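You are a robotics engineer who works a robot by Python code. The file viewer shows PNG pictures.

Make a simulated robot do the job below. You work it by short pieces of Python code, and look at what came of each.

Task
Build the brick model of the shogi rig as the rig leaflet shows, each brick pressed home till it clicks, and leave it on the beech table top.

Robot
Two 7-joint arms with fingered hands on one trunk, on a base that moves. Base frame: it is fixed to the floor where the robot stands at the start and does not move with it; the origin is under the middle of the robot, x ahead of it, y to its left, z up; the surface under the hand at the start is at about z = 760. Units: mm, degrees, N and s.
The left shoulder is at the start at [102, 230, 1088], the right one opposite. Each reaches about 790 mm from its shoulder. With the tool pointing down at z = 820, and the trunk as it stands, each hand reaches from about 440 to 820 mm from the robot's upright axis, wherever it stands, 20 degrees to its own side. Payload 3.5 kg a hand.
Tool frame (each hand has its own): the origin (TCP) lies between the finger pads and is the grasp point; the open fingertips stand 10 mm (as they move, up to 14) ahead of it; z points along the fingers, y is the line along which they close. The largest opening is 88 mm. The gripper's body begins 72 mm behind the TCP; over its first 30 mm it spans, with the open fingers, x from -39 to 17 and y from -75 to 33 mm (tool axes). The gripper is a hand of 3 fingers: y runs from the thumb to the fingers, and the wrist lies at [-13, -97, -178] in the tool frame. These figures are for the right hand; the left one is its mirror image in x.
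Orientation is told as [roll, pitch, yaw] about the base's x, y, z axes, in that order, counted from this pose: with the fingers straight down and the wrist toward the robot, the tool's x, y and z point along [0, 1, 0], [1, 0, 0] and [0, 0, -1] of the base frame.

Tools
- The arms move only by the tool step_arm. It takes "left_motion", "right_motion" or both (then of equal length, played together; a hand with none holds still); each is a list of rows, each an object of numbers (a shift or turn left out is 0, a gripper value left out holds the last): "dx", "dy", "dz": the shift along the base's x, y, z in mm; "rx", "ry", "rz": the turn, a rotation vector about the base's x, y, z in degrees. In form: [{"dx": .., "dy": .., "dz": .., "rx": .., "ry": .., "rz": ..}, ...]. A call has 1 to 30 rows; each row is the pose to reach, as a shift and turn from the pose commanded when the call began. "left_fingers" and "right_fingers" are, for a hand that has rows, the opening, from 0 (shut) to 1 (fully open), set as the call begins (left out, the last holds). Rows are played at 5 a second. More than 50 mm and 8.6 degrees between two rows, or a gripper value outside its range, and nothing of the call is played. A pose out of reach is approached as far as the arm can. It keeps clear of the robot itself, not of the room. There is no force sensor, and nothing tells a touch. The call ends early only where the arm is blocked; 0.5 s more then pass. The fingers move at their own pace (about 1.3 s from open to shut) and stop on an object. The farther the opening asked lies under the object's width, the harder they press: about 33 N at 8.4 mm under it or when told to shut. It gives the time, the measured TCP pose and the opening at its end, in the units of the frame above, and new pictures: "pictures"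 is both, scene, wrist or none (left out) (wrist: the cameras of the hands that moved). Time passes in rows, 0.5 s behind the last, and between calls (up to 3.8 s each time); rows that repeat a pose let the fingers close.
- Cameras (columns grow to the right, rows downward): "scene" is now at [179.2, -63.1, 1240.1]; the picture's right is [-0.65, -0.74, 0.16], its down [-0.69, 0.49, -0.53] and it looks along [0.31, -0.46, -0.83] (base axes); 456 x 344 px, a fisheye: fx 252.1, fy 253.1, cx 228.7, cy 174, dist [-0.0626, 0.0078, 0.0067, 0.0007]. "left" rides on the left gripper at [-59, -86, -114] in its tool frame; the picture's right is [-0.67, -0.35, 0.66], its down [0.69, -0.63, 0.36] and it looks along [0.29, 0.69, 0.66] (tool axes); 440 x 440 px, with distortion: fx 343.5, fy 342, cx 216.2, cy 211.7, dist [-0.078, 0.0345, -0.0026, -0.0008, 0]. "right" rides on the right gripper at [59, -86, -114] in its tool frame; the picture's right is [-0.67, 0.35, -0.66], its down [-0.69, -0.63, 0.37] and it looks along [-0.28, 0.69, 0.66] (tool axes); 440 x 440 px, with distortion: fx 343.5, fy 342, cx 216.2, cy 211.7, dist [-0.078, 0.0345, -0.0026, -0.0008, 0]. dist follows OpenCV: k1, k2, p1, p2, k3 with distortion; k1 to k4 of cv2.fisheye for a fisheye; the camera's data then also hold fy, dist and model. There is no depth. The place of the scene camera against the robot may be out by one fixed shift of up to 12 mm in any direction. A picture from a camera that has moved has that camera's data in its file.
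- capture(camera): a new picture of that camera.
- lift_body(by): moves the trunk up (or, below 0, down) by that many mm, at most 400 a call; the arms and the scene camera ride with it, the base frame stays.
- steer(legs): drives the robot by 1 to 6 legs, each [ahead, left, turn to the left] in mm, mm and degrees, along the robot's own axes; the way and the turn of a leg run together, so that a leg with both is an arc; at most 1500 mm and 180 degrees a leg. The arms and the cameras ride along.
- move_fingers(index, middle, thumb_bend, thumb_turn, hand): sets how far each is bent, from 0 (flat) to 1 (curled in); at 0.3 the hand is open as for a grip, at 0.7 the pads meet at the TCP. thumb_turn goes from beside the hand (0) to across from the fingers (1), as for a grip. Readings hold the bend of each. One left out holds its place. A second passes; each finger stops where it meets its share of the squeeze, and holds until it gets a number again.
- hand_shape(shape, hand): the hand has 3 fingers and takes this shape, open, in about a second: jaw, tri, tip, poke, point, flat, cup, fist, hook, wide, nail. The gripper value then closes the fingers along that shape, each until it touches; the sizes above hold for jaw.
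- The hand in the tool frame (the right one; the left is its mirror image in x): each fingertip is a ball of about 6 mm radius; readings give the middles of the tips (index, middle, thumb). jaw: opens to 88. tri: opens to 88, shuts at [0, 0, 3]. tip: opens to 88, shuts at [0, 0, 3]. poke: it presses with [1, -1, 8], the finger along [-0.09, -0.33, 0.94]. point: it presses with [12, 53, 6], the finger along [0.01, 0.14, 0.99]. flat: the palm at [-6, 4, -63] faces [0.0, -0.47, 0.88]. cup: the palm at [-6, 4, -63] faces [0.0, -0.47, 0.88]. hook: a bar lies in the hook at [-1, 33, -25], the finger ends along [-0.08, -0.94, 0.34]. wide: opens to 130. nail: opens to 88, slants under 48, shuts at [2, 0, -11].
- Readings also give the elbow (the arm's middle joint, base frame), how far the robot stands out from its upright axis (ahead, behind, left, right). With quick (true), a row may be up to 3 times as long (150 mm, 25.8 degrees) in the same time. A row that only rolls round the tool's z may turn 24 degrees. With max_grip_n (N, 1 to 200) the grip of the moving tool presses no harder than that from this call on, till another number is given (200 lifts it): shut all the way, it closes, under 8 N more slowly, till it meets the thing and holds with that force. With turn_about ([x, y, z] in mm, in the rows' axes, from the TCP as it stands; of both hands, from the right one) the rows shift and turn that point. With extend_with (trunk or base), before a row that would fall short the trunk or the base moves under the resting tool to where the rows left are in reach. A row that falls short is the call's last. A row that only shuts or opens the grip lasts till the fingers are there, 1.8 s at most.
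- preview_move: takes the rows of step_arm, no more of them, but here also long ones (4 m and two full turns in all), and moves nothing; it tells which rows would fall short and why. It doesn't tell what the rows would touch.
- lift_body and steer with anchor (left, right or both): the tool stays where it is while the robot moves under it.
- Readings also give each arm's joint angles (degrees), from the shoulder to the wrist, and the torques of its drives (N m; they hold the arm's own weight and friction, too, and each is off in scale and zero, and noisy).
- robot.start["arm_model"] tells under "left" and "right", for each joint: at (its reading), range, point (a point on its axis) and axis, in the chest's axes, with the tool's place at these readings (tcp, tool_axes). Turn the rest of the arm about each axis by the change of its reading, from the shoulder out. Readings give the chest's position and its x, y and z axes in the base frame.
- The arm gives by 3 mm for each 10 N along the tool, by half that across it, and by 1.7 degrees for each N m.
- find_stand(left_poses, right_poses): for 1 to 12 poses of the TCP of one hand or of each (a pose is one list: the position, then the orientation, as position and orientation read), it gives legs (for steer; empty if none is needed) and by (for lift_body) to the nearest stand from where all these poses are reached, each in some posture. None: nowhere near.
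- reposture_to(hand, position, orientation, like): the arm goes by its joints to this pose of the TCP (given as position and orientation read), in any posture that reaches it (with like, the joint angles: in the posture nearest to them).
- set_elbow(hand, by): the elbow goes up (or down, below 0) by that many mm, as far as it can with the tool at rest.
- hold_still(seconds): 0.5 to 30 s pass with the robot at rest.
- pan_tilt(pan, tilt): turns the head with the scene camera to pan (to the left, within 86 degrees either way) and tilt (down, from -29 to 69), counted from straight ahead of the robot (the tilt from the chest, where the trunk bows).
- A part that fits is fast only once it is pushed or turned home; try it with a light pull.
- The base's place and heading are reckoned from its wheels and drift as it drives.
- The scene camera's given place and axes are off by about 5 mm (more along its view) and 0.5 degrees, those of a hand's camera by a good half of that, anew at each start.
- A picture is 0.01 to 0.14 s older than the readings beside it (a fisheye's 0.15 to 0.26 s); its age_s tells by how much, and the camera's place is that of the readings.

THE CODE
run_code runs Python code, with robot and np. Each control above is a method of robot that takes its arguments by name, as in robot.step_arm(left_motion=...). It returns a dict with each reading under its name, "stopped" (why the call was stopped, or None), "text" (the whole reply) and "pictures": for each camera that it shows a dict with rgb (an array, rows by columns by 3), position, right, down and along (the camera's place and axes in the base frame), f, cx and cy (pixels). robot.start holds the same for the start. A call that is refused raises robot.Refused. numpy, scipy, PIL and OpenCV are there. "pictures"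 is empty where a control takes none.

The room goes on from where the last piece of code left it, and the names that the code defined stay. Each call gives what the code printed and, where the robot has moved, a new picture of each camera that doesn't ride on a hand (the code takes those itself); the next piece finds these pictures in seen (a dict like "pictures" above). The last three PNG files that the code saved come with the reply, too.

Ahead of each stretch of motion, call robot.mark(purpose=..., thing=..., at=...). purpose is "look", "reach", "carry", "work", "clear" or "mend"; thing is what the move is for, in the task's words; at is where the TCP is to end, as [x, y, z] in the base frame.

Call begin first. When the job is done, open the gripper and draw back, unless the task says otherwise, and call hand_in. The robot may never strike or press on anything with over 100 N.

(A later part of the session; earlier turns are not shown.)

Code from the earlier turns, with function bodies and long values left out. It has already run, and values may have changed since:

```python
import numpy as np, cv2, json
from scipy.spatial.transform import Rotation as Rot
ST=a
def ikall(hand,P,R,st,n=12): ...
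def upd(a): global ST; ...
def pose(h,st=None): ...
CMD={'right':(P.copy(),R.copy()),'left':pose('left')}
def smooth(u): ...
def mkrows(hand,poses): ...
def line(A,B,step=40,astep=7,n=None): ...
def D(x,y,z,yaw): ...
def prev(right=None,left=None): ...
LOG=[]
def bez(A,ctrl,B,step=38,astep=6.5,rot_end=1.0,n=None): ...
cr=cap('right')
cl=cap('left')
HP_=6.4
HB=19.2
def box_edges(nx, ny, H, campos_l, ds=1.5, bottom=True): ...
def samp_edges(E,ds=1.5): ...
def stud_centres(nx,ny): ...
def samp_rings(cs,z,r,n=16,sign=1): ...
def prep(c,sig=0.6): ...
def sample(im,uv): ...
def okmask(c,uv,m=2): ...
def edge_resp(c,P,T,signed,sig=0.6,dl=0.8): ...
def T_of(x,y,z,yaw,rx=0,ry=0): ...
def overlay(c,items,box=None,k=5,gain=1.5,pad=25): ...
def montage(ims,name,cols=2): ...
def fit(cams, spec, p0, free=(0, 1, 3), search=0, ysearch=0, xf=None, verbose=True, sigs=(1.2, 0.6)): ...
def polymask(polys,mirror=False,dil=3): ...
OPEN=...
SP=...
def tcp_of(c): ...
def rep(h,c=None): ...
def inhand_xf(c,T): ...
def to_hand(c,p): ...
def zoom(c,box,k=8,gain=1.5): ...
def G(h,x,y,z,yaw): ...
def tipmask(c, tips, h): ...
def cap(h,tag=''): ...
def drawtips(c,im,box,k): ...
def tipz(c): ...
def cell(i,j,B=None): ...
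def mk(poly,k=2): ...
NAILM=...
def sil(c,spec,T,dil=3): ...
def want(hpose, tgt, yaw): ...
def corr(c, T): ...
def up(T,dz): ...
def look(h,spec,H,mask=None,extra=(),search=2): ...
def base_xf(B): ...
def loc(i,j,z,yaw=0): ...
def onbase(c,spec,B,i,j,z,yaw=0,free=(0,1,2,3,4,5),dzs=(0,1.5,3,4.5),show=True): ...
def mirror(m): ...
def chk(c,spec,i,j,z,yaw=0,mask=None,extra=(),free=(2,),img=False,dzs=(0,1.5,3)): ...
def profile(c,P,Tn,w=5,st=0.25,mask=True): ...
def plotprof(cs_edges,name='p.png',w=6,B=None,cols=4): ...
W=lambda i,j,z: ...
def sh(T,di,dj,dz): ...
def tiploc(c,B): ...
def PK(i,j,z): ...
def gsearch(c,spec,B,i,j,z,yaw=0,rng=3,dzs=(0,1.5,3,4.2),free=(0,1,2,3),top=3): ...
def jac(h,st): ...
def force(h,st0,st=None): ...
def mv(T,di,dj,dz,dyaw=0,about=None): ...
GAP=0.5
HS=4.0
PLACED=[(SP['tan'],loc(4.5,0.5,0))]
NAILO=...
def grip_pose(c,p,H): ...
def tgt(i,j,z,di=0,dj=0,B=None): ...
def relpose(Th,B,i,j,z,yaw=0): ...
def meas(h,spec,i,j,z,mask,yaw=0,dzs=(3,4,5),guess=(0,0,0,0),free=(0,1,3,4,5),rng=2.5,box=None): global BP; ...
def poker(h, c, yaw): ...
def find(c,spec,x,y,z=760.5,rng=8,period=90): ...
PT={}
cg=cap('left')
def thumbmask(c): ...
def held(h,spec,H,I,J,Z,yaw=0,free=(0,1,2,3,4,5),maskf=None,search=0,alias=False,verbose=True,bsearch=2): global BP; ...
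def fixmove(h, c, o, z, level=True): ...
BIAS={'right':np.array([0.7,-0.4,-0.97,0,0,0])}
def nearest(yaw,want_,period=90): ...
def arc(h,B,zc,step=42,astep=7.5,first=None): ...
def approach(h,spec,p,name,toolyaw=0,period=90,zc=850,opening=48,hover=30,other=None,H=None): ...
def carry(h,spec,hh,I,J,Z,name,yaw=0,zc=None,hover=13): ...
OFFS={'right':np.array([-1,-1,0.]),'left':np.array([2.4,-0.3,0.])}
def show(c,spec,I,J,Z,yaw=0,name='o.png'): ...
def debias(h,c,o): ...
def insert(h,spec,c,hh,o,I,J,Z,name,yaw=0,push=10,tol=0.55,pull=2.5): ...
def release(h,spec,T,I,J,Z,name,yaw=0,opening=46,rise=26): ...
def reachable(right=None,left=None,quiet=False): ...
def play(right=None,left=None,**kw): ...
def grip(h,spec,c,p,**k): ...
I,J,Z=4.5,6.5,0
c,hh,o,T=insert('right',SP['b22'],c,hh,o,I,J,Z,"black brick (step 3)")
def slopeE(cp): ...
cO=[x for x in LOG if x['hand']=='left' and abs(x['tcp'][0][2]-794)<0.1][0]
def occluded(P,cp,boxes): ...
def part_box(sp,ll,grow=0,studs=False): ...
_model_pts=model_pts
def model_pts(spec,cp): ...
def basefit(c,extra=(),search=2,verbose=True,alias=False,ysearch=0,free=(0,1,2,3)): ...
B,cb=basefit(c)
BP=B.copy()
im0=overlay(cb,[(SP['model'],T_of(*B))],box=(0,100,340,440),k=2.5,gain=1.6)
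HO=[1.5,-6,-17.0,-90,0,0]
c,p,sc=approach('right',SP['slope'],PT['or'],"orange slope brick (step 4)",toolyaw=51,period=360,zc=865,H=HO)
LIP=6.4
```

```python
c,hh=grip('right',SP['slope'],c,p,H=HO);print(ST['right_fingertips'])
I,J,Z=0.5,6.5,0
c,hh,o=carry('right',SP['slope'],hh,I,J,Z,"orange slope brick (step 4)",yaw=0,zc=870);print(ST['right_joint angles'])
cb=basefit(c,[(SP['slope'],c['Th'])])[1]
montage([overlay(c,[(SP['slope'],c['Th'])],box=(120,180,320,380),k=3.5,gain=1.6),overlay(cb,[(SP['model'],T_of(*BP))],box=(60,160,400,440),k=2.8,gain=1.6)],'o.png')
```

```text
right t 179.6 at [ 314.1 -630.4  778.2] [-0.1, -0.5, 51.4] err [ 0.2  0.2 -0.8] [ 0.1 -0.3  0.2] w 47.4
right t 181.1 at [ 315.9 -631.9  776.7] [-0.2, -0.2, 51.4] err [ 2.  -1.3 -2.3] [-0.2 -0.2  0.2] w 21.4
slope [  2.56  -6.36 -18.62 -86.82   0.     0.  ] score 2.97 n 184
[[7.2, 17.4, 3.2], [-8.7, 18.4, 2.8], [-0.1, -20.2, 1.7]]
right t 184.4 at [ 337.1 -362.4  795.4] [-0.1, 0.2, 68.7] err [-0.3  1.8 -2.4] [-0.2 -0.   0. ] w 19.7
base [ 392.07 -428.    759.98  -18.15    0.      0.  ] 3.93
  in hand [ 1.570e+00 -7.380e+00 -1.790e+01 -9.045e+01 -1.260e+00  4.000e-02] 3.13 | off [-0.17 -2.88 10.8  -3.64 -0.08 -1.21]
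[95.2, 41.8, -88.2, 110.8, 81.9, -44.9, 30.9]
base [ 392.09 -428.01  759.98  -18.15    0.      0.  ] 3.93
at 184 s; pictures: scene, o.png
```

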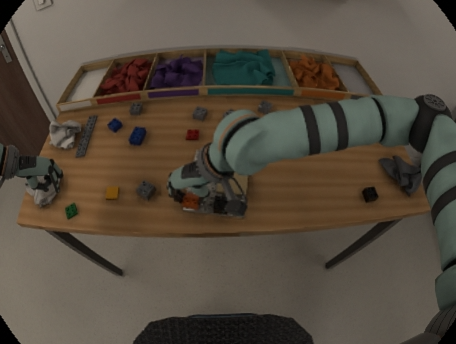

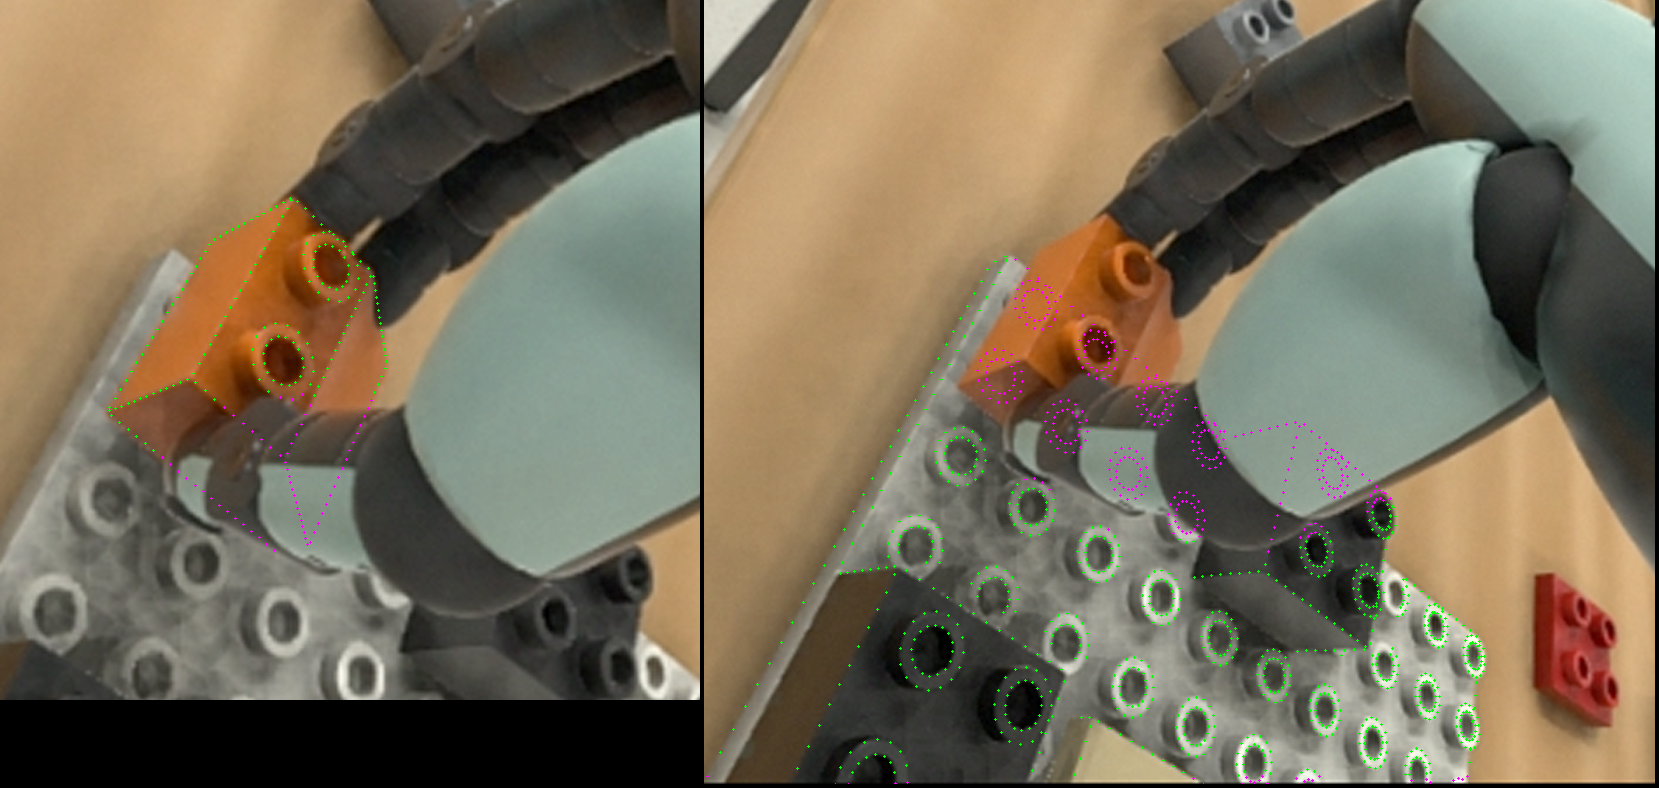

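```python
SP['base']['bottom']=False
def model_pts(spec,cp):
    if not spec.get('comp'):return _model_pts(spec,cp)
    parts=[(SP['base'],[0,0,0,0,0,0])]+PLACED;Ps=[];Ts=[];Ss=[]
    for k,(sp,ll) in enumerate(parts):
        t,R=T_of(*ll);P,Tn,S=_model_pts(dict(sp,ds=2.5 if k else 3,bottom=False),R.T@(cp-t));P=P@R.T+t;Tn=Tn@R.T
        occ=occluded(P,cp,[part_box(s2,l2,0.6,True) for m,(s2,l2) in enumerate(parts) if m!=k and m>0 and not(l2[2]+s2['H']<=ll[2]+0.01)])
        occ|=occluded(P,cp,[part_box(s2,l2,-0.5) for m,(s2,l2) in enumerate(parts) if m!=k])
        if k==0:occ|=P[:,2]<HP_-0.1
        Ps.append(P[~occ]);Ts.append(Tn[~occ]);Ss.append(S[~occ])
    return np.vstack(Ps),np.vstack(Ts),np.concatenate(Ss)
import inspect
def insert(h,spec,c,hh,o,I,J,Z,name,yaw=0,push=10,tol=0.55,pull=2.3,pressoff=0):
    P=lambda path,**k:play(**{h:path},**k)
    o=debias(h,c,o);T=fixmove(h,c,o,5.0,level=False);d=CMD[h][0][2]-T[0][2]
    Tc=CMD[h];P([line(Tc,T,n=3)[1],up(T,0.8),T]);st0=ST
    robot.mark(purpose="work",thing=name,at=list(up(T,-5)[0]))
    for k in range(5):
        c,hh,o=held(h,spec,hh,I,J,Z,yaw,verbose=False);o=debias(h,c,o);print('   true off',o.round(2))
        e=max(abs(o[0]),abs(o[1]))+abs(np.radians(o[3]))*8*max(spec['nx'],spec['ny'])*0.5
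        if e<tol+0.15 or (o[2]<2.2 and e<1.0):break
        T=fixmove(h,c,o,4.6 if k<1 else 3.2,level=False)
        if o[2]<4.3 and k>=1:T=fixmove(h,c,o,o[2]-0.4,level=False)
        P([up(T,0.9),T])
    else:
        print('NOT ALIGNED');return c,hh,o,None
    T=fixmove(h,c,o*[0.5,0.5,1,0.5,1,1],0,level=False)
    P([up(T,z) for z in (3,1,-2,-6,-push)])
    c,hh,o=held(h,spec,hh,I,J,Z,yaw,search=1.5,verbose=False);o=debias(h,c,o);print('   pressed',o.round(2),'F',force(h,st0))
    if o[2]>1.3:
        P([up(T,-3),up(T,3)]);print('NOT DOWN');return c,hh,o,None
    zb=BP[2];op=o
    P([up(T,z) for z in (-4,0.5,pull)])
    c=cap(h);c['mask']=m0=thumbmask(c);hh=fit([c],spec,hh,free=(0,1,2,3,4,5),xf=inhand_xf,search=1.5,verbose=False,sigs=(0.9,0.6));c['Th']=inhand_xf(c,T_of(*hh))
    c['mask']=m0|tipmask(c,c['tips'],h);B6,cb=basefit(c,[(spec,c['Th'])],verbose=False,free=(0,1,2,3,4,5));c['mask']=m0;c['B']=B6
    o6=debias(h,c,relpose(c['Th'],B6,I,J,Z,yaw))
    print('   pulled',o6.round(2),'base',B6.round(2),'was z',zb.round(2),'tool rose',round(ST[h+'_position'][2]-LOG[-2]['tcp'][0][2],1))
    if o6[2]-op[2]>1.0: print('CAME LOOSE');return c,hh,o6,None
    BP[:2]=B6[:2];BP[3]=B6[3];BP[2]=760.0
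    return c,hh,o6,T
B0={'right':np.array([0.7,-0.4,-0.97,0,0,0])}
BIAS['right']=B0['right']*0.5
c,hh,o,T=insert('right',SP['slope'],c,hh,o,I,J,Z,"orange slope brick (step 4)")
show(c,SP['slope'],I,J,Z)
```

```text
right t 185.5 at [ 338.2 -360.5  789.6] [0.0, 0.3, 72.4] err [-0.5  1.2 -1.9] [-0.3  0.1  0.1] w 19.8
  in hand [  1.4   -7.42 -17.72 -89.89  -1.15   0.26] 2.94 | off [ 0.5  -0.68  4.83  0.73 -0.55 -1.08]
   true off [ 0.31 -1.03  5.32  0.73 -0.55 -1.08]
right t 186.0 at [ 338.9 -360.3  788.8] [-0.4, 0.3, 71.9] err [ 0.2  0.2 -2. ] [-0.4 -0.3  0.3] w 19.8
  in hand [  1.35  -7.43 -17.64 -89.87  -1.2    0.3 ] 3.02 | off [ 0.64  0.26  4.35  0.27 -0.51 -1.55]
   true off [ 0.43 -0.09  4.84  0.27 -0.51 -1.55]
right t 187.3 at [ 338.6 -359.7  784.6] [-0.6, 0.1, 71.4] err [0.1 0.7 8.7] [-0.3 -0.5 -0. ] w 21.3
  in hand [  1.53  -7.9  -16.61 -87.26   1.06  -1.53] 3.07 | off [0.47 1.42 1.6  2.33 1.58 0.6 ]
   pressed [0.27 1.08 2.08 2.33 1.58 0.6 ] F [  1.9   2.2 -23.4]
right t 188.2 at [ 339.2 -359.8  788.4] [-0.3, 0.4, 71.4] err [ 0.7  0.6 -0.5] [-0.5 -0.2 -0. ] w 20.8
NOT DOWN
at 188 s; pictures: scene, o.png
```

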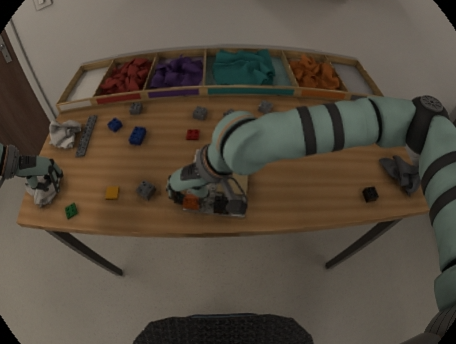

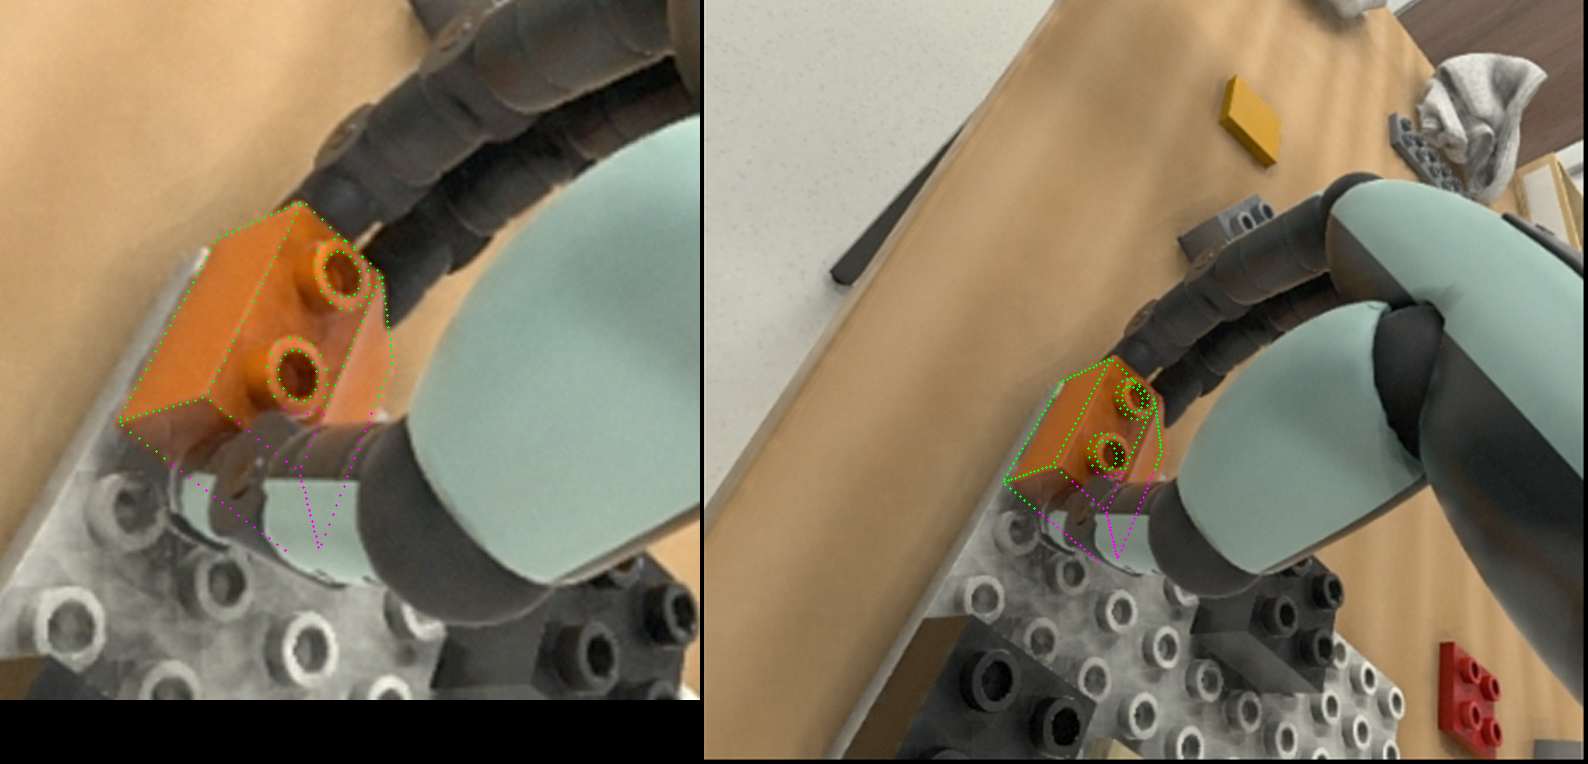

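```python
def insert(h,spec,c,hh,o,I,J,Z,name,yaw=0,push=10,pull=2.3,first=True):
    P=lambda path,**k:play(**{h:path},**k)
    o=debias(h,c,o)
    if first:
        T=fixmove(h,c,o,5.0,level=False);Tc=CMD[h];P([line(Tc,T,n=3)[1],up(T,0.8),T])
        c,hh,o=held(h,spec,hh,I,J,Z,yaw,verbose=False);o=debias(h,c,o);print('   true off',o.round(2))
    st0=ST;robot.mark(purpose="work",thing=name,at=list(up(CMD[h],-o[2])[0]))
    Tz=CMD[h][0][2]-o[2]          # commanded height at which the part would be seated
    for k in range(5):
        T=fixmove(h,c,o,0,level=False);T=(np.r_[T[0][:2],Tz],T[1])
        P([up(T,5.0),up(T,4.6),up(T,3),up(T,1.6)] if (k or max(abs(o[:2]))>0.5) else [up(T,3.5),up(T,1.6)])
        c,hh,o=held(h,spec,hh,I,J,Z,yaw,verbose=False);o=debias(h,c,o);print('   true off',o.round(2),'F',force(h,st0))
        e=max(abs(o[0]),abs(o[1]))+abs(np.radians(o[3]))*4*max(spec['nx'],spec['ny'])
        if (o[2]<2.6 and e<1.0) or e<0.6:break
    else:
        print('NOT ALIGNED');return c,hh,o,None
    P([up(T,z) for z in (-1,-5,-push)])
    c,hh,o=held(h,spec,hh,I,J,Z,yaw,search=1.5,verbose=False);o=debias(h,c,o);print('   pressed',o.round(2),'F',force(h,st0))
    if o[2]>1.3:
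        P([up(T,-3),up(T,3),up(T,5.5)]);print('NOT DOWN');return c,hh,o,None
    zb=BP[2];op=o;z0=ST[h+'_position'][2]
    P([up(T,z) for z in (-4,0.5,pull)])
    c=cap(h);c['mask']=m0=thumbmask(c);hh=fit([c],spec,hh,free=(0,1,2,3,4,5),xf=inhand_xf,search=1.5,verbose=False,sigs=(0.9,0.6));c['Th']=inhand_xf(c,T_of(*hh))
    c['mask']=m0|tipmask(c,c['tips'],h);B6,cb=basefit(c,[(spec,c['Th'])],verbose=False,free=(0,1,2,3,4,5));c['mask']=m0;c['B']=B6
    o6=debias(h,c,relpose(c['Th'],B6,I,J,Z,yaw))
    print('   pulled',o6.round(2),'base',B6.round(2),'was z',zb.round(2),'tool rose',round(ST[h+'_position'][2]-z0,1))
    if o6[2]-op[2]>1.0: print('CAME LOOSE');return c,hh,o6,None
    BP[:2]=B6[:2];BP[3]=B6[3];BP[2]=760.0
    return c,hh,o6,T
robot.mark(purpose="mend",thing="orange slope brick (step 4)",at=list(CMD['right'][0]))
play(right=[up(CMD['right'],2.5)])
c,hh,o=held('right',SP['slope'],hh,I,J,Z,search=1.5)
c,hh,o,T=insert('right',SP['slope'],c,hh,o,I,J,Z,"orange slope brick (step 4)",first=False)
show(c,SP['slope'],I,J,Z)
```

```text
right t 188.8 at [ 338.7 -360.1  791. ] [-0.3, 0.4, 71.5] err [ 0.2  0.3 -0.4] [-0.5 -0.2  0.1] w 20.8
base [ 391.98 -428.05  760.13  -18.19    0.      0.  ] 3.89
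  in hand [ 3.800e-01 -7.540e+00 -1.693e+01 -8.785e+01 -4.100e-01 -3.000e-02] 3.01 | off [-0.   -0.88  6.69  1.81 -0.12 -0.81]
right t 189.9 at [ 339.6 -359.   784.8] [-0.3, -0.1, 69.8] err [ 0.4  0.1 -1.1] [-0.  -0.3  0.2] w 20.9
  in hand [ 7.500e-01 -7.740e+00 -1.720e+01 -8.762e+01 -2.400e-01 -3.000e-02] 2.99 | off [ 1.03  1.61  1.49  0.22  0.15 -0.48]
   true off [ 0.81  1.27  1.98  0.22  0.15 -0.48] F [ 0.3  1.  -4.1]
right t 190.8 at [ 338.4 -358.9  785.4] [-0.3, -0.1, 69.8] err [ 0.4  1.1 -0.5] [-0.  -0.3  0.4] w 20.8
  in hand [  1.22  -7.92 -17.69 -87.46  -0.11  -0.36] 3.00 | off [ 1.21  2.08  0.99  0.35  0.46 -0.37]
   true off [ 0.99  1.73  1.47  0.35  0.46 -0.37] F [ 1.2  2.3 -5.5]
right t 192.0 at [ 338.  -362.5  786. ] [-0.3, 0.1, 69.3] err [ 1.4 -1.2  0.1] [-0.2 -0.2  0.2] w 20.8
alias [((0, 0), 0.95), ((1, -1), 0.78), ((0, -1), 0.74)]
  in hand [  1.13  -8.22 -17.38 -87.29  -0.92  -0.25] 3.12 | off [-1.09 -5.69  3.   -0.09  0.2  -1.12]
   true off [-1.3  -6.02  3.48 -0.09  0.2  -1.12] F [-1.7  0.8 -3.8]
right t 192.9 at [ 339.  -355.5  785.7] [-0.3, 0.1, 69.3] err [-0.6  0.5 -0.2] [-0.2 -0.2  0.1] w 20.7
  in hand [  0.53  -7.52 -16.95 -87.86  -0.58  -0.09] 3.01 | off [ 0.82  1.5   1.59  0.34  0.09 -0.82]
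   true off [ 0.6   1.16  2.07  0.34  0.09 -0.82] F [ 0.6  1.9 -5.4]
right t 194.0 at [ 338.9 -355.   785.4] [-0.3, 0.1, 68.7] err [ 0.2  1.8 -0.5] [-0.2 -0.2 -0.1] w 20.7
  in hand [ 6.600e-01 -7.620e+00 -1.707e+01 -8.769e+01 -6.000e-01 -6.000e-02] 3.07 | off [ 0.99  1.62  1.35  0.26 -0.05 -0.8 ]
   true off [ 0.77  1.28  1.84  0.26 -0.05 -0.8 ] F [ 0.4  1.  -5. ]
NOT ALIGNED
at 194 s; pictures: scene, o.png
```

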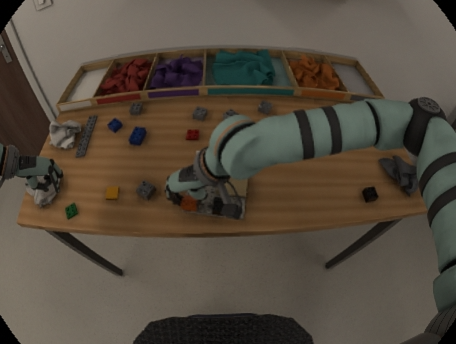

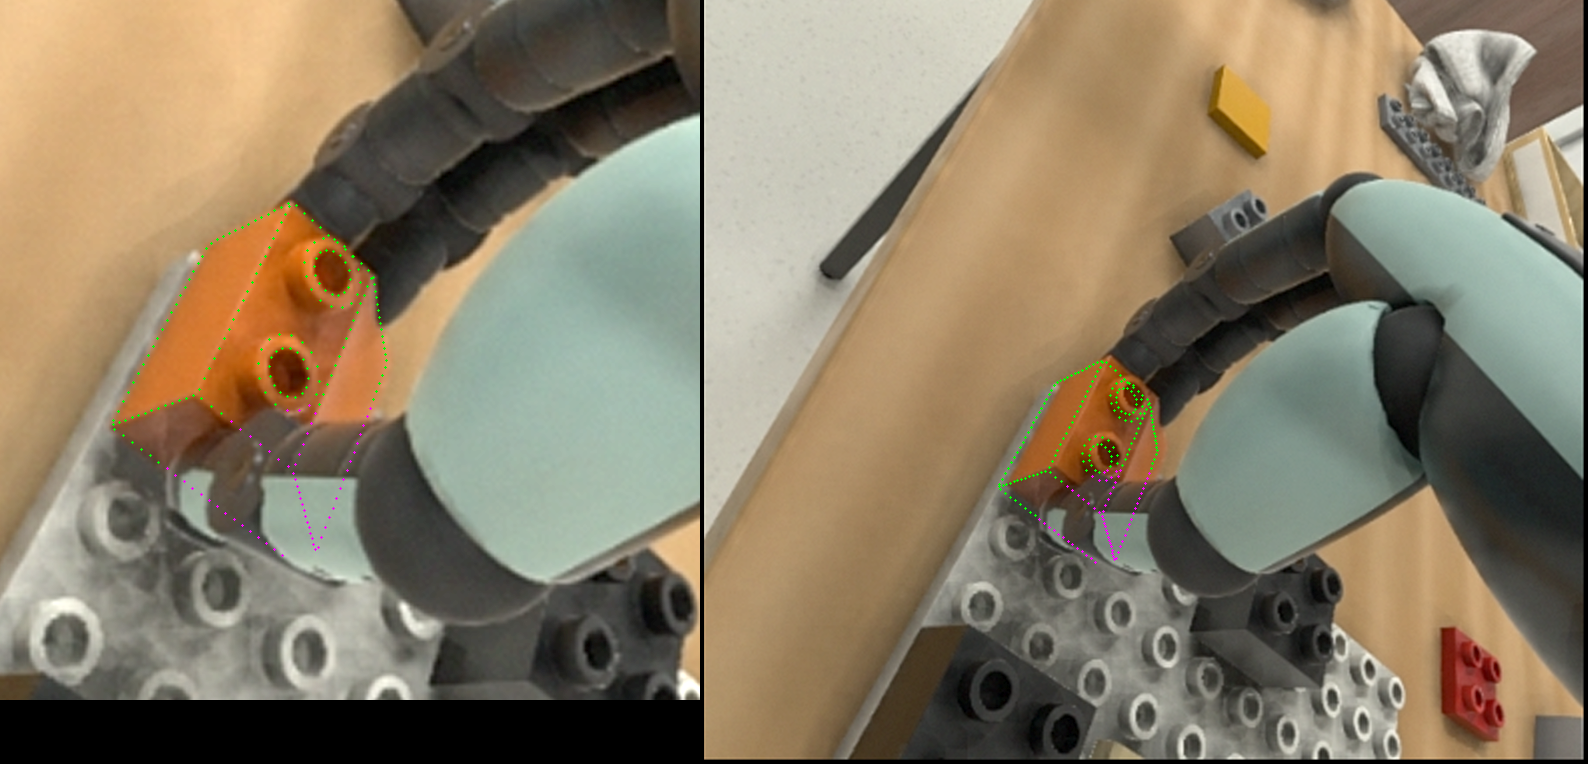

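```python
T=CMD['right'];robot.mark(purpose="mend",thing="orange slope brick (step 4)",at=list(T[0]))
play(right=[up(T,2.4)])
play(right=[up(T,2.6),up(T,4.8)],rf=37/88)
c=cap('right');c['mask']=thumbmask(c)|tipmask(c,c['tips'],'right')
B,cb=basefit(c,[(SP['slope'],loc(I,J,1))]);BP=B.copy();c['mask']=thumbmask(c)
p=onbase(c,SP['slope'],B,I,J,0,free=(2,4,5));p_=onbase(c,SP['slope'],B,I,J,0,free=(0,1,2,3))
Tw=base_xf(B)(c,T_of(*p));print(to_hand(c,np.r_[Tw[0],B[3]]).round(2),tiploc(c,B))
montage([overlay(c,[(SP['slope'],Tw)],k=6,gain=1.6,pad=35)],'o.png')
```

```text
right t 194.5 at [ 340.3 -355.6  786. ] [-0.2, 0.2, 68.7] err [ 1.6  1.2 -2.3] [-0.3 -0.1 -0.1] w 20.7
right t 196.0 at [ 339.4 -357.   787.8] [-0.3, 0.2, 68.7] err [ 0.7 -0.2 -2.9] [-0.3 -0.2 -0.1] w 39.3
base [ 389.27 -428.32  761.16  -19.25    0.      0.  ] 3.81
slope off nominal [di,dj,dz,yaw,rx,ry] [ 0.    0.    3.2   0.   -0.63 -1.16] score 2.60
slope off nominal [di,dj,dz,yaw,rx,ry] [0.86 1.76 0.88 0.31 0.   0.  ] score 2.60
[ -1.01  -6.64 -18.79 -87.93   0.18  -0.11] [[-74.6  73.2  18.7]
 [-60.6  72.6  18.9]
 [-71.2  23.6  20.3]]
at 196 s; pictures: scene, o.png
```

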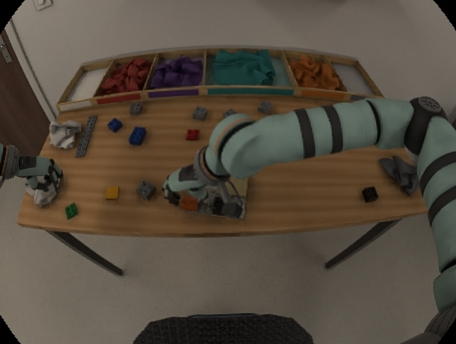

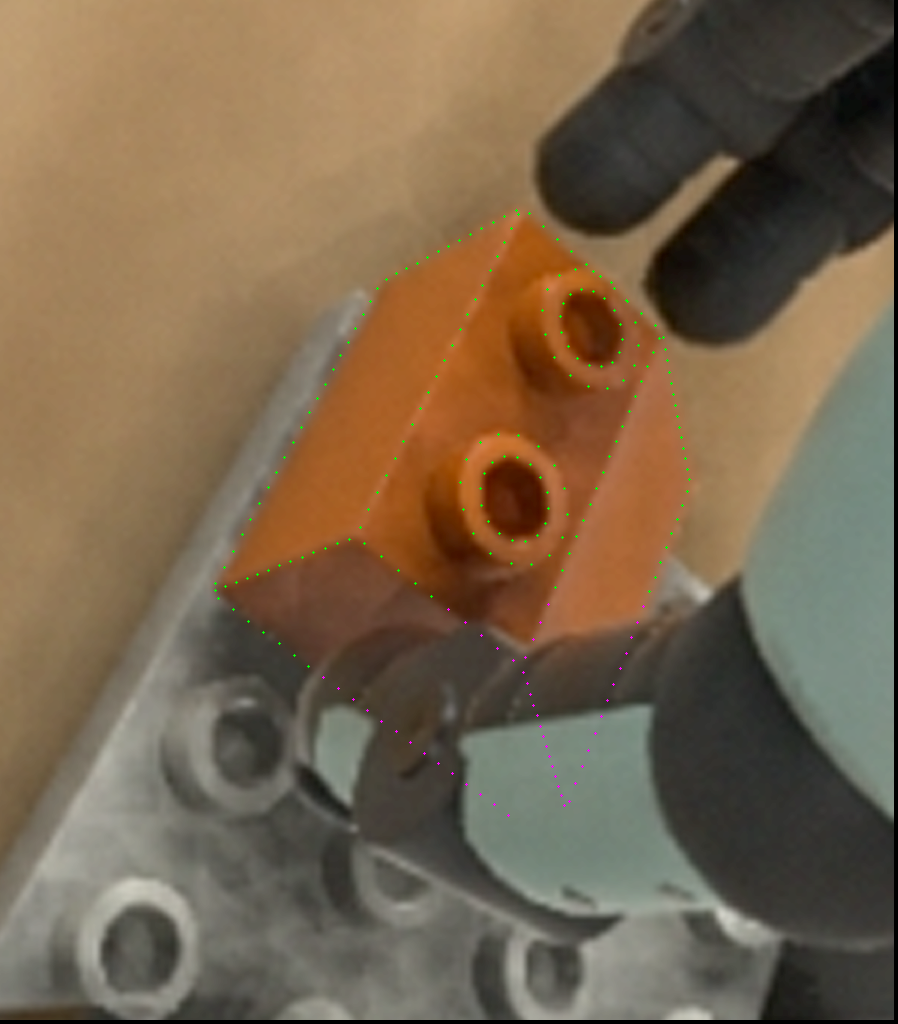

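```python
T=corr(c,want([-0.6,-4.2,-16.5,-90,0,0],Tw[0],B[3]))
play(right=[T,T])
play(right=[T]*2,rf=0,max_grip_n=33)
BIAS['right']=np.array([1.75,-0.9,-2.3,0,0,0])
c,hh,o=held('right',SP['slope'],[1,-5,-18.5,-90,0,0],I,J,Z,search=2);o=debias('right',c,o);print(o.round(2));st0=ST
robot.mark(purpose="work",thing="orange slope brick (step 4)",at=list(up(T,-3.3)[0]))
T=up(T,-3.3)
for zs in((0,-4,-7),(-10,-13)):
    play(right=[up(T,z) for z in zs])
    c,hh,o=held('right',SP['slope'],hh,I,J,Z,search=2);o=debias('right',c,o);print(o.round(2),'F',force('right',st0));onbase(c,SP['slope'],c['B'],I,J,0,free=(2,4,5))
show(c,SP['slope'],I,J,Z)
```

```text
right t 196.5 at [ 342.3 -358.6  787.3] [0.0, -0.2, 70.8] err [ 1.5 -0.3 -1.1] [ 0.  -0.2 -0.1] w 39.3
right t 197.9 at [ 341.3 -358.3  787.5] [-0.1, -0.3, 70.8] err [ 0.5 -0.  -0.9] [ 0.1 -0.3 -0.1] w 23.4
base [ 389.99 -425.27  759.47  -18.28    0.      0.  ] 3.78
  in hand [  3.35  -3.25 -20.63 -88.67   2.45   2.25] 2.81 | off [ 1.27  2.46  0.44  0.32 -1.81  2.29]
[ 0.33  0.71  2.73  0.32 -1.81  2.29]
right t 198.9 at [ 342.2 -358.8  785.1] [-0.2, -0.3, 71.1] err [ 1.4 -0.5  7. ] [ 0.1 -0.4  0.2] w 22.2
base [ 389.08 -423.61  760.27  -17.57    0.      0.  ] 3.91
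  in hand [  2.43  -2.4  -19.46 -87.75   0.76   0.78] 3.03 | off [ 1.16  2.29 -2.43  0.95 -0.4   0.55]
[ 0.21  0.54 -0.14  0.95 -0.4   0.55] F [ -0.6   2.5 -17.3]
slope off nominal [di,dj,dz,yaw,rx,ry] [ 0.    0.   -0.16  0.   -1.48  0.75] score 2.92
right t 199.7 at [ 342.6 -357.6  782.6] [-0.3, -0.7, 70.9] err [ 1.8  0.7 10.5] [ 0.4 -0.6  0. ] w 22.5
base [ 389.13 -423.47  760.01  -17.62    0.      0.  ] 3.88
  in hand [  1.05  -1.4  -17.91 -87.76   0.55   0.56] 3.00 | off [ 0.94  1.48 -1.97  0.81  0.19  0.33]
[-0.02 -0.28  0.3   0.81  0.19  0.33] F [ -1.3   1.5 -27.5]
slope off nominal [di,dj,dz,yaw,rx,ry] [ 0.    0.   -0.32  0.   -0.1   0.45] score 2.88
at 200 s; pictures: scene, o.png
```

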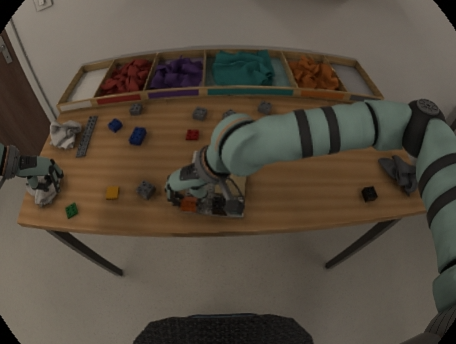

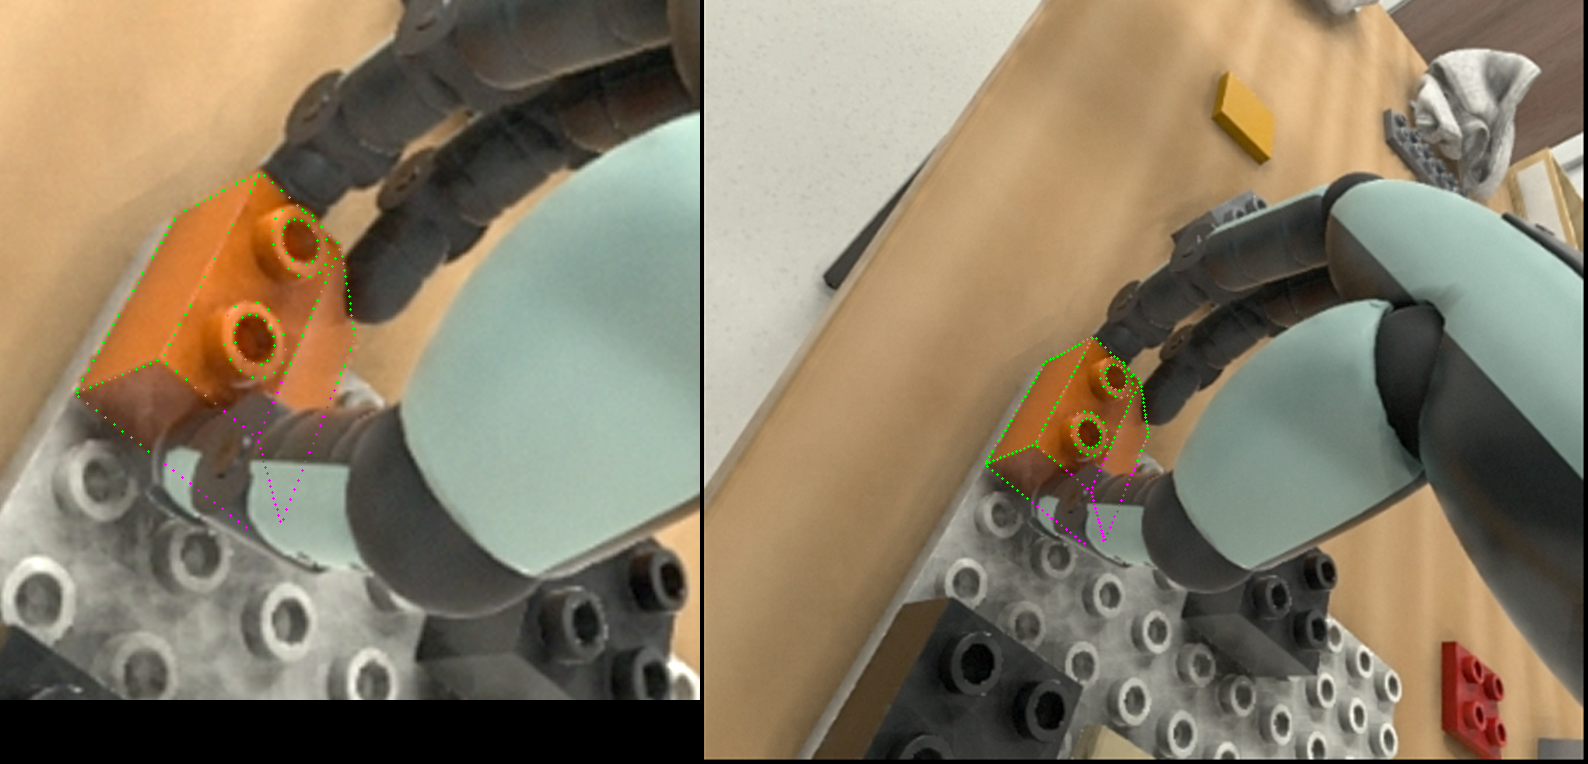

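```python
def pulltest(h,spec,T,hh,I,J,Z,yaw=0,pull=2.3):
    z0=ST[h+'_position'][2]
    play(**{h:[up(T,z) for z in (-4,0.5,pull)]})
    c=cap(h);c['mask']=m0=thumbmask(c);hh=fit([c],spec,hh,free=(0,1,2,3,4,5),xf=inhand_xf,search=1.5,verbose=False,sigs=(0.9,0.6));c['Th']=inhand_xf(c,T_of(*hh))
    c['mask']=m0|tipmask(c,c['tips'],h);B6,cb=basefit(c,[(spec,c['Th'])],verbose=False,free=(0,1,2,3,4,5));c['mask']=m0;c['B']=B6
    p=onbase(c,spec,B6,I,J,Z,yaw,free=(2,),dzs=(0,1.5,3));dz=p[2]-HP_-Z
    print('   pulled: dz',round(dz,2),'base',B6.round(2),'tool rose',round(ST[h+'_position'][2]-z0,1))
    BP[:2]=B6[:2];BP[3]=B6[3];BP[2]=760.0
    return c,hh,dz
c,hh,dz=pulltest('right',SP['slope'],T,hh,I,J,Z,pull=3.2)
cl['mask']=polymask(OPEN,True)
PT['b22']=find(cl,SP['b22'],628,-171,rng=7);PT['b23']=find(cl,SP['b23'],566,-245,period=180,rng=7);PT['gr']=find(cg,SP['p22'],382,-62,rng=8)
PT['y1']=find(cg,SP['t22'],410,-182,rng=8);PT['g6']=find(cg,SP['b22'],402,-267,rng=8);PT['g5']=find(cl,SP['b22'],680,-232,rng=8)
PT['g1']=find(cr,SP['b22'],490,-609,rng=4);PT['g2']=find(cr,SP['b22'],606,-603,rng=7);PT['g3']=find(cr,SP['b22'],584,-498,rng=7);PT['g4']=find(cr,SP['b22'],613,-418,rng=7)
```

```text
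right t 200.8 at [ 340.7 -359.7  787.1] [0.0, 0.0, 71.1] err [-0.1 -1.4 -1.2] [-0.2 -0.1  0.2] w 21.2
alias [((0, 0), 1.13), ((0, -1), 0.82), ((0, 1), 0.74)]
slope off nominal [di,dj,dz,yaw,rx,ry] [0.  0.  6.2 0.  0.  0. ] score 0.98
   pulled: dz 6.2 base [ 3.8749e+02 -4.2331e+02  7.6202e+02 -1.4890e+01 -3.2300e+00 -3.0000e-01] tool rose 4.5
2x2 [ 625.1 -170.8  760.5   43.6] 2.64
2x3 [ 563.6 -243.3  760.5  159.1] 2.87
plate [374.5 -64.4 760.5  22.2] 3.49
tile [ 404.9 -181.1  760.5   -6.6] 3.26
2x2 [ 393.4 -267.7  760.5   50.1] 2.34
2x2 [ 676.8 -232.9  760.5   75.5] 2.10
2x2 [ 490.7 -609.6  760.5   52. ] 2.54
2x2 [ 603.4 -602.   760.5   51.4] 1.77
2x2 [ 582.1 -497.6  760.5   32.8] 2.24
2x2 [ 611.  -417.5  760.5   58.5] 2.45
at 201 s; pictures: scene
```

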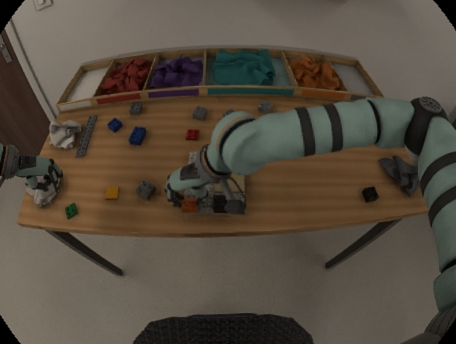

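```python
def base_from_part(Th,I,J,Z,yaw=0):
    t,R=T_of(*loc(I,J,Z,yaw));Rb=Th[1]@R.T;tb=Th[0]-Rb@t;yw=np.degrees(np.arctan2(Rb[1,0],Rb[0,0]))
    rv=np.degrees(Rot.from_matrix(Rb@Rot.from_euler('z',-yw,degrees=True).as_matrix()).as_rotvec());return np.r_[tb,yw,rv[:2]]
def base6(c,spec,I,J,Z,yaw=0):
    cb=dict(c);cb['mask']=thumbmask(c)|tipmask(c,c['tips'],c['hand'])|sil(c,spec,c['Th'],4);best=None
    Bp=base_from_part(c['Th'],I,J,Z,yaw);Bf=Bp.copy();Bf[4:]=0;Bf[2]=760.5
    for Bi in (Bp,Bf,(Bp+Bf)/2):
        Bq=fit([cb],SP['model'],Bi,free=(0,1,2,3,4,5),search=3,verbose=False,sigs=(1.8,1.1,0.6))
        if best is None or fit.score>best[0]:best=(fit.score,Bq)
    print('   base6',best[1].round(2),'%.2f'%best[0]);return best[1],cb
B6,cb=base6(c,SP['slope'],I,J,Z);p=onbase(c,SP['slope'],B6,I,J,Z,free=(2,))
montage([overlay(cb,[(SP['model'],T_of(*B6)),(SP['slope'],base_xf(B6)(c,T_of(*loc(I,J,Z))))],box=(60,160,400,440),k=3.5,gain=1.6)],'o.png')
```

```text
base6 [ 393.8  -420.2   762.12  -12.49   -1.4     0.99] 3.99
slope off nominal [di,dj,dz,yaw,rx,ry] [ 0.    0.   -0.04  0.    0.    0.  ] score 2.83
at 201 s; pictures: o.png
```

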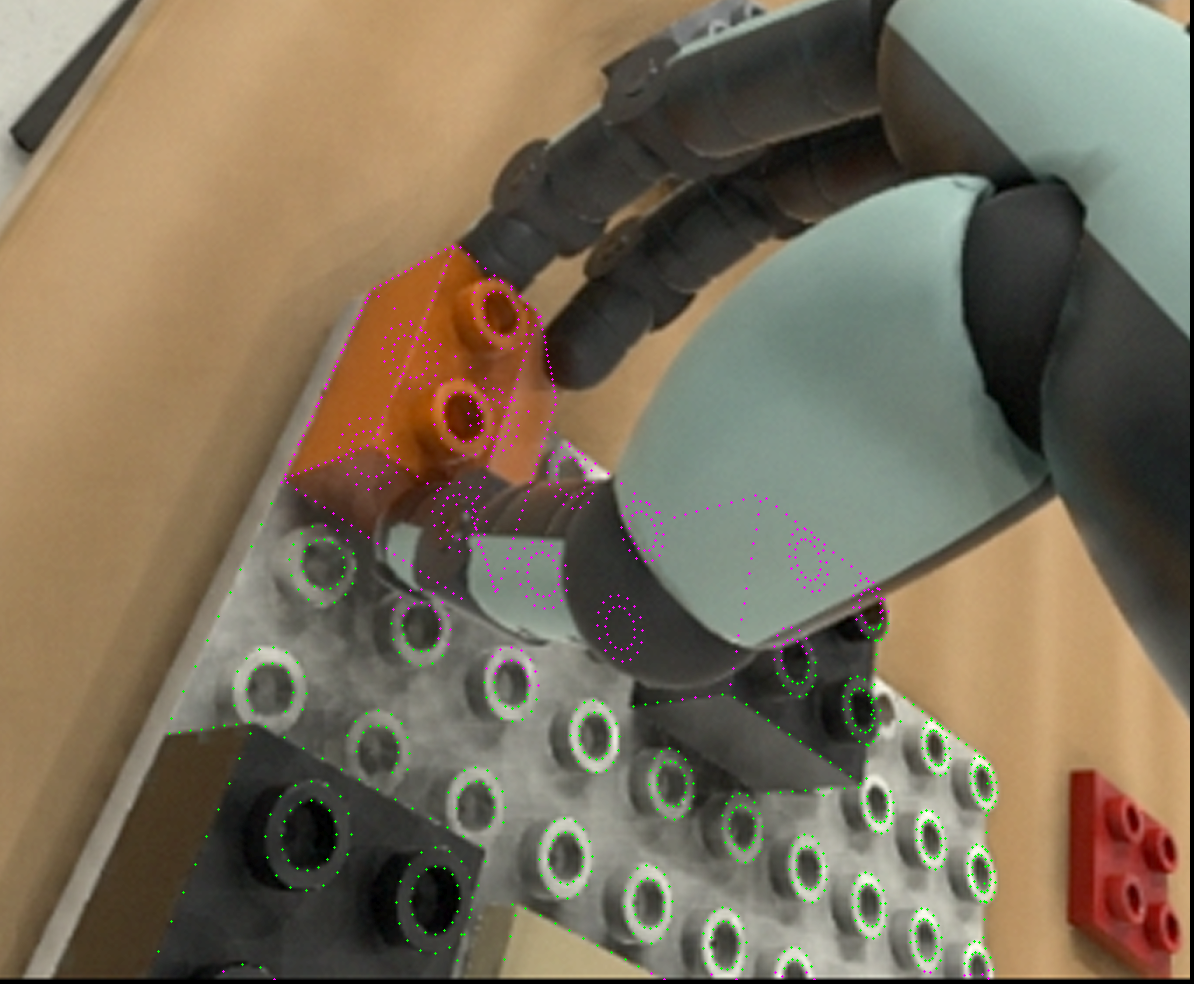

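```python
release('right',SP['slope'],up(T,0.5),I,J,Z,"orange slope brick (step 4)",opening=42,rise=30)
BP=np.r_[B6[:2],760,B6[3],0,0]
c=cap('right');B,cb=basefit(c,search=4,ysearch=4);BP=B.copy();onbase(c,SP['slope'],B,I,J,0,free=(2,),dzs=(0,))
a=upd(robot.hand_shape(shape='nail',hand='left'))
HN=[-1.2,-0.9,2.2,0,0,0]
g1=PT['g1'];pr=arc('right',D(g1[0]-10,g1[1]-40,860,nearest(g1[3],-20)),880)
robot.mark(purpose="reach",thing="green plate (step 4)",at=[PT['gr'][0],PT['gr'][1],758])
p=PT['gr'].copy();p[3]=nearest(p[3],-70);T=want(HN,[p[0],p[1],760],p[3])
pl=bez(CMD['left'],[T[0]+[0,0,60]],up((T[0]+OFFS['left']*0.5,T[1]),22),n=len(pr))
play(left=pl,right=pr,lf=42/88)
c=cap('left');c['mask']=NAILO.copy();p=fit([c],SP['p22'],p,free=(0,1,2,3),search=4,ysearch=4);print(to_hand(c,p).round(2))
montage([overlay(c,[(SP['p22'],T_of(*p))],k=5,gain=2,pad=50)],'o.png')
```

```text
right t 201.1 at [ 340.6 -357.7  784.6] [0.0, 0.0, 71.1] err [-0.2  0.6  0. ] [-0.2 -0.1  0.2] w 21.2
right t 203.1 at [ 340.9 -359.4  813. ] [0.0, 0.1, 71.1] err [ 0.1 -1.1 -2.6] [-0.3 -0.1  0.2] w 42.1
base [ 394.16 -420.07  758.87  -12.54    0.      0.  ] 4.00
slope off nominal [di,dj,dz,yaw,rx,ry] [0.   0.   0.13 0.   0.   0.  ] score 2.75
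right t 209.0 at [ 480.6 -648.9  857. ] [-0.1, 0.1, -37.9] err [-0.1  0.7 -3. ] [-0.   0.1  0.1] w 42.1
left t 209.0 at [375.5 -62.4 780.7] [-0.1, 0.0, -67.7] err [-1.5  2.9  0.9] [-0.   0.1  0.1] w 41.7
plate [375.67 -62.82 759.65 -67.99   0.     0.  ] score 3.25 n 224
[ -1.1    0.48 -19.98  -0.41  -0.07  -0.16]
at 209 s; pictures: scene, o.png
```

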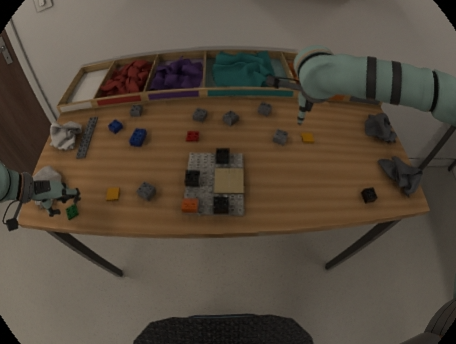

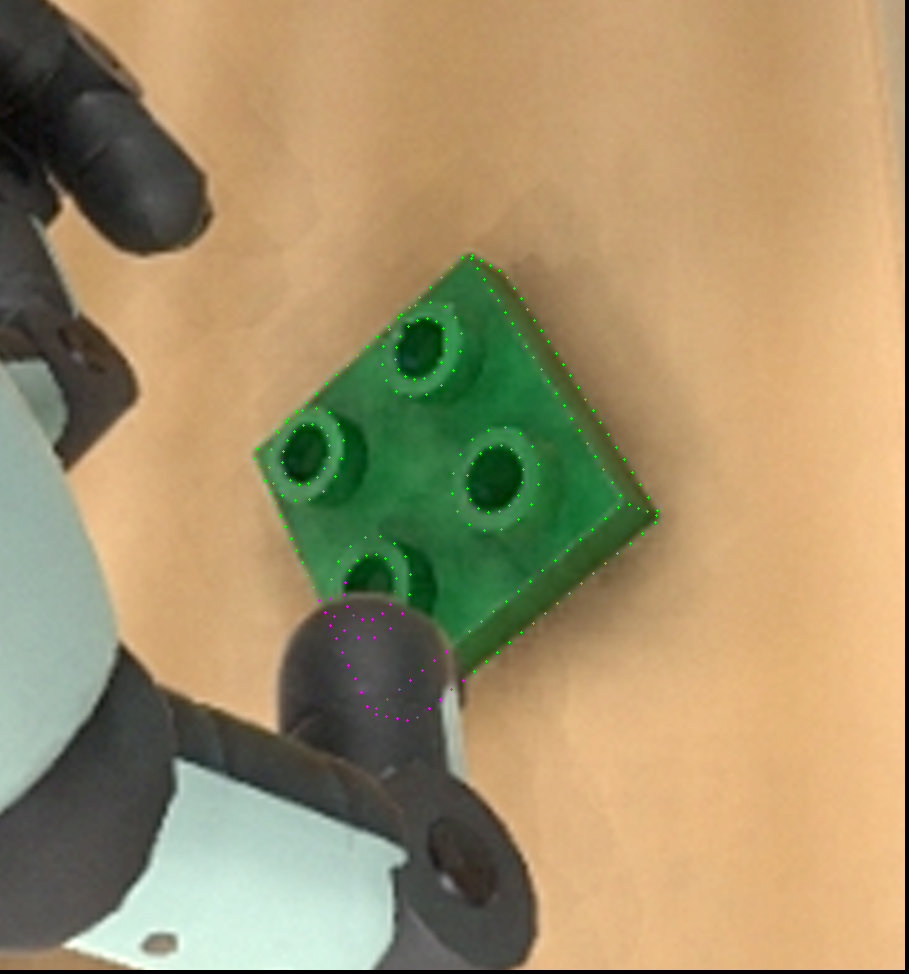

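```python
NM={'left':(NAILO,NAILM),'right':(mirror(NAILO),mirror(NAILM))}
def nailmask(c): return NM[c['hand']][1 if c['w']<33 else 0].copy()
def nailpick(h,spec,c,p,H,force_=6):
    P=lambda path,**k:play(**{h:path},**k)
    T=grip_pose(c,p,H);d=CMD[h][0][2]-T[0][2];P([up(T,d*0.6),up(T,d*0.25),up(T,1),T])
    c=cap(h);c['mask']=nailmask(c);p=fit([c],spec,p,free=(0,1,2,3),search=1.5);print('  rel',to_hand(c,p).round(2))
    T2=grip_pose(c,p,H)
    if np.linalg.norm(T2[0]-T[0])>1.0:T=(T2[0],T[1]);P([T])
    P([T]*3,**{h[0]+'f':0},max_grip_n=force_)
    c=cap(h);c['mask']=nailmask(c);p=fit([c],spec,p,free=(0,1,3),search=2);h0=to_hand(c,p);print('  rel',h0.round(2))
    P([up(T,dz) for dz in (4,11,19)])
    c=cap(h);c['mask']=nailmask(c);return c,hangfit(c,spec,h0)
def hangfit(c,spec,h0):
    best=None
    for rx in (-24,-12,0,12,24):
        hh=fit([c],spec,[h0[0],h0[1]-5*np.sin(np.radians(h0[4]))+5*np.sin(np.radians(rx)),min(h0[2],1.5),h0[3],rx,0],free=(0,1,2,3,4,5),xf=inhand_xf,search=2,verbose=False,sigs=(0.9,0.6))
        if best is None or fit.score>best[0]:best=(fit.score,hh)
    print('  hanging',best[1].round(2),'%.2f'%best[0]);hangfit.score=best[0];c['Th']=inhand_xf(c,T_of(*best[1]));return best[1]
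def levelled(hh,zp=5.0):
    t,R=T_of(*hh);piv=t+R@[0,0,zp];return np.r_[piv-[0,0,zp],hh[3],0,0]
HN[2]=3.0
c,hh=nailpick('left',SP['p22'],c,p,HN)
im1=overlay(c,[(SP['p22'],c['Th'])],k=4,gain=2,pad=40)
assert hangfit.score>2.3 and ST['left_grip_width']>22
I,J,Z=8.5,6.5,0
T=want(levelled(hh),tgt(I,J,Z+17),BP[3]-90);T=(T[0]+OFFS['left'],T[1])
robot.mark(purpose="carry",thing="green plate (step 4)",at=list(up(T,-17)[0]))
play(left=arc('left',T,825,step=30,astep=5))
c=cap('left');c['mask']=nailmask(c);hh=hangfit(c,SP['p22'],hh);B,cb=basefit(c,[(SP['p22'],c['Th'])],search=4);BP=B.copy()
o=relpose(inhand_xf(c,T_of(*levelled(hh))),B,I,J,Z,-90);print(o.round(2))
montage([im1,overlay(c,[(SP['p22'],c['Th'])],k=4,gain=2,pad=40),overlay(cb,[(SP['model'],T_of(*B))],box=(100,40,440,440),k=2.2,gain=1.8)],'o.png',3)
```

```text
left t 210.8 at [375.2 -64.2 757. ] [-0.4, -0.3, -68.2] err [-3.1  0.7  0.2] [-0.3  0.3 -0. ] w 41.7
plate [376.02 -63.45 758.88 -67.76   0.     0.  ] score 2.92 n 228
  rel [-1.7  -0.18  2.77  0.33  0.29  0.34]
left t 212.4 at [376.4 -63.4 758.9] [-0.3, -0.3, -68.2] err [-1.9  1.5  2.1] [-0.2  0.2 -0. ] w 26.1
plate [375.74 -64.18 758.88 -68.02   0.     0.  ] score 2.83 n 213
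  rel [-0.92  0.22  1.02  0.1   0.29  0.3 ]
left t 213.6 at [378.  -61.7 775.3] [-0.3, -0.3, -68.2] err [-0.3  3.2 -0.5] [-0.2  0.2 -0. ] w 25.9
  hanging [-1.22 -0.45  1.34  2.1   5.61  0.35] 3.10
left t 217.1 at [ 469.  -388.9  779.9] [0.0, -0.2, -104.5] err [-1.1 -0.1 -1.1] [-0.2  0.1  0.1] w 25.6
  hanging [-1.54  0.13  0.86  1.1   9.67 -0.06] 3.42
base [ 393.01 -420.16  761.32  -12.79    0.      0.  ] 3.82
[ 1.56 -0.76 13.05 -0.56 -0.16  0.07]
at 217 s; pictures: scene
```

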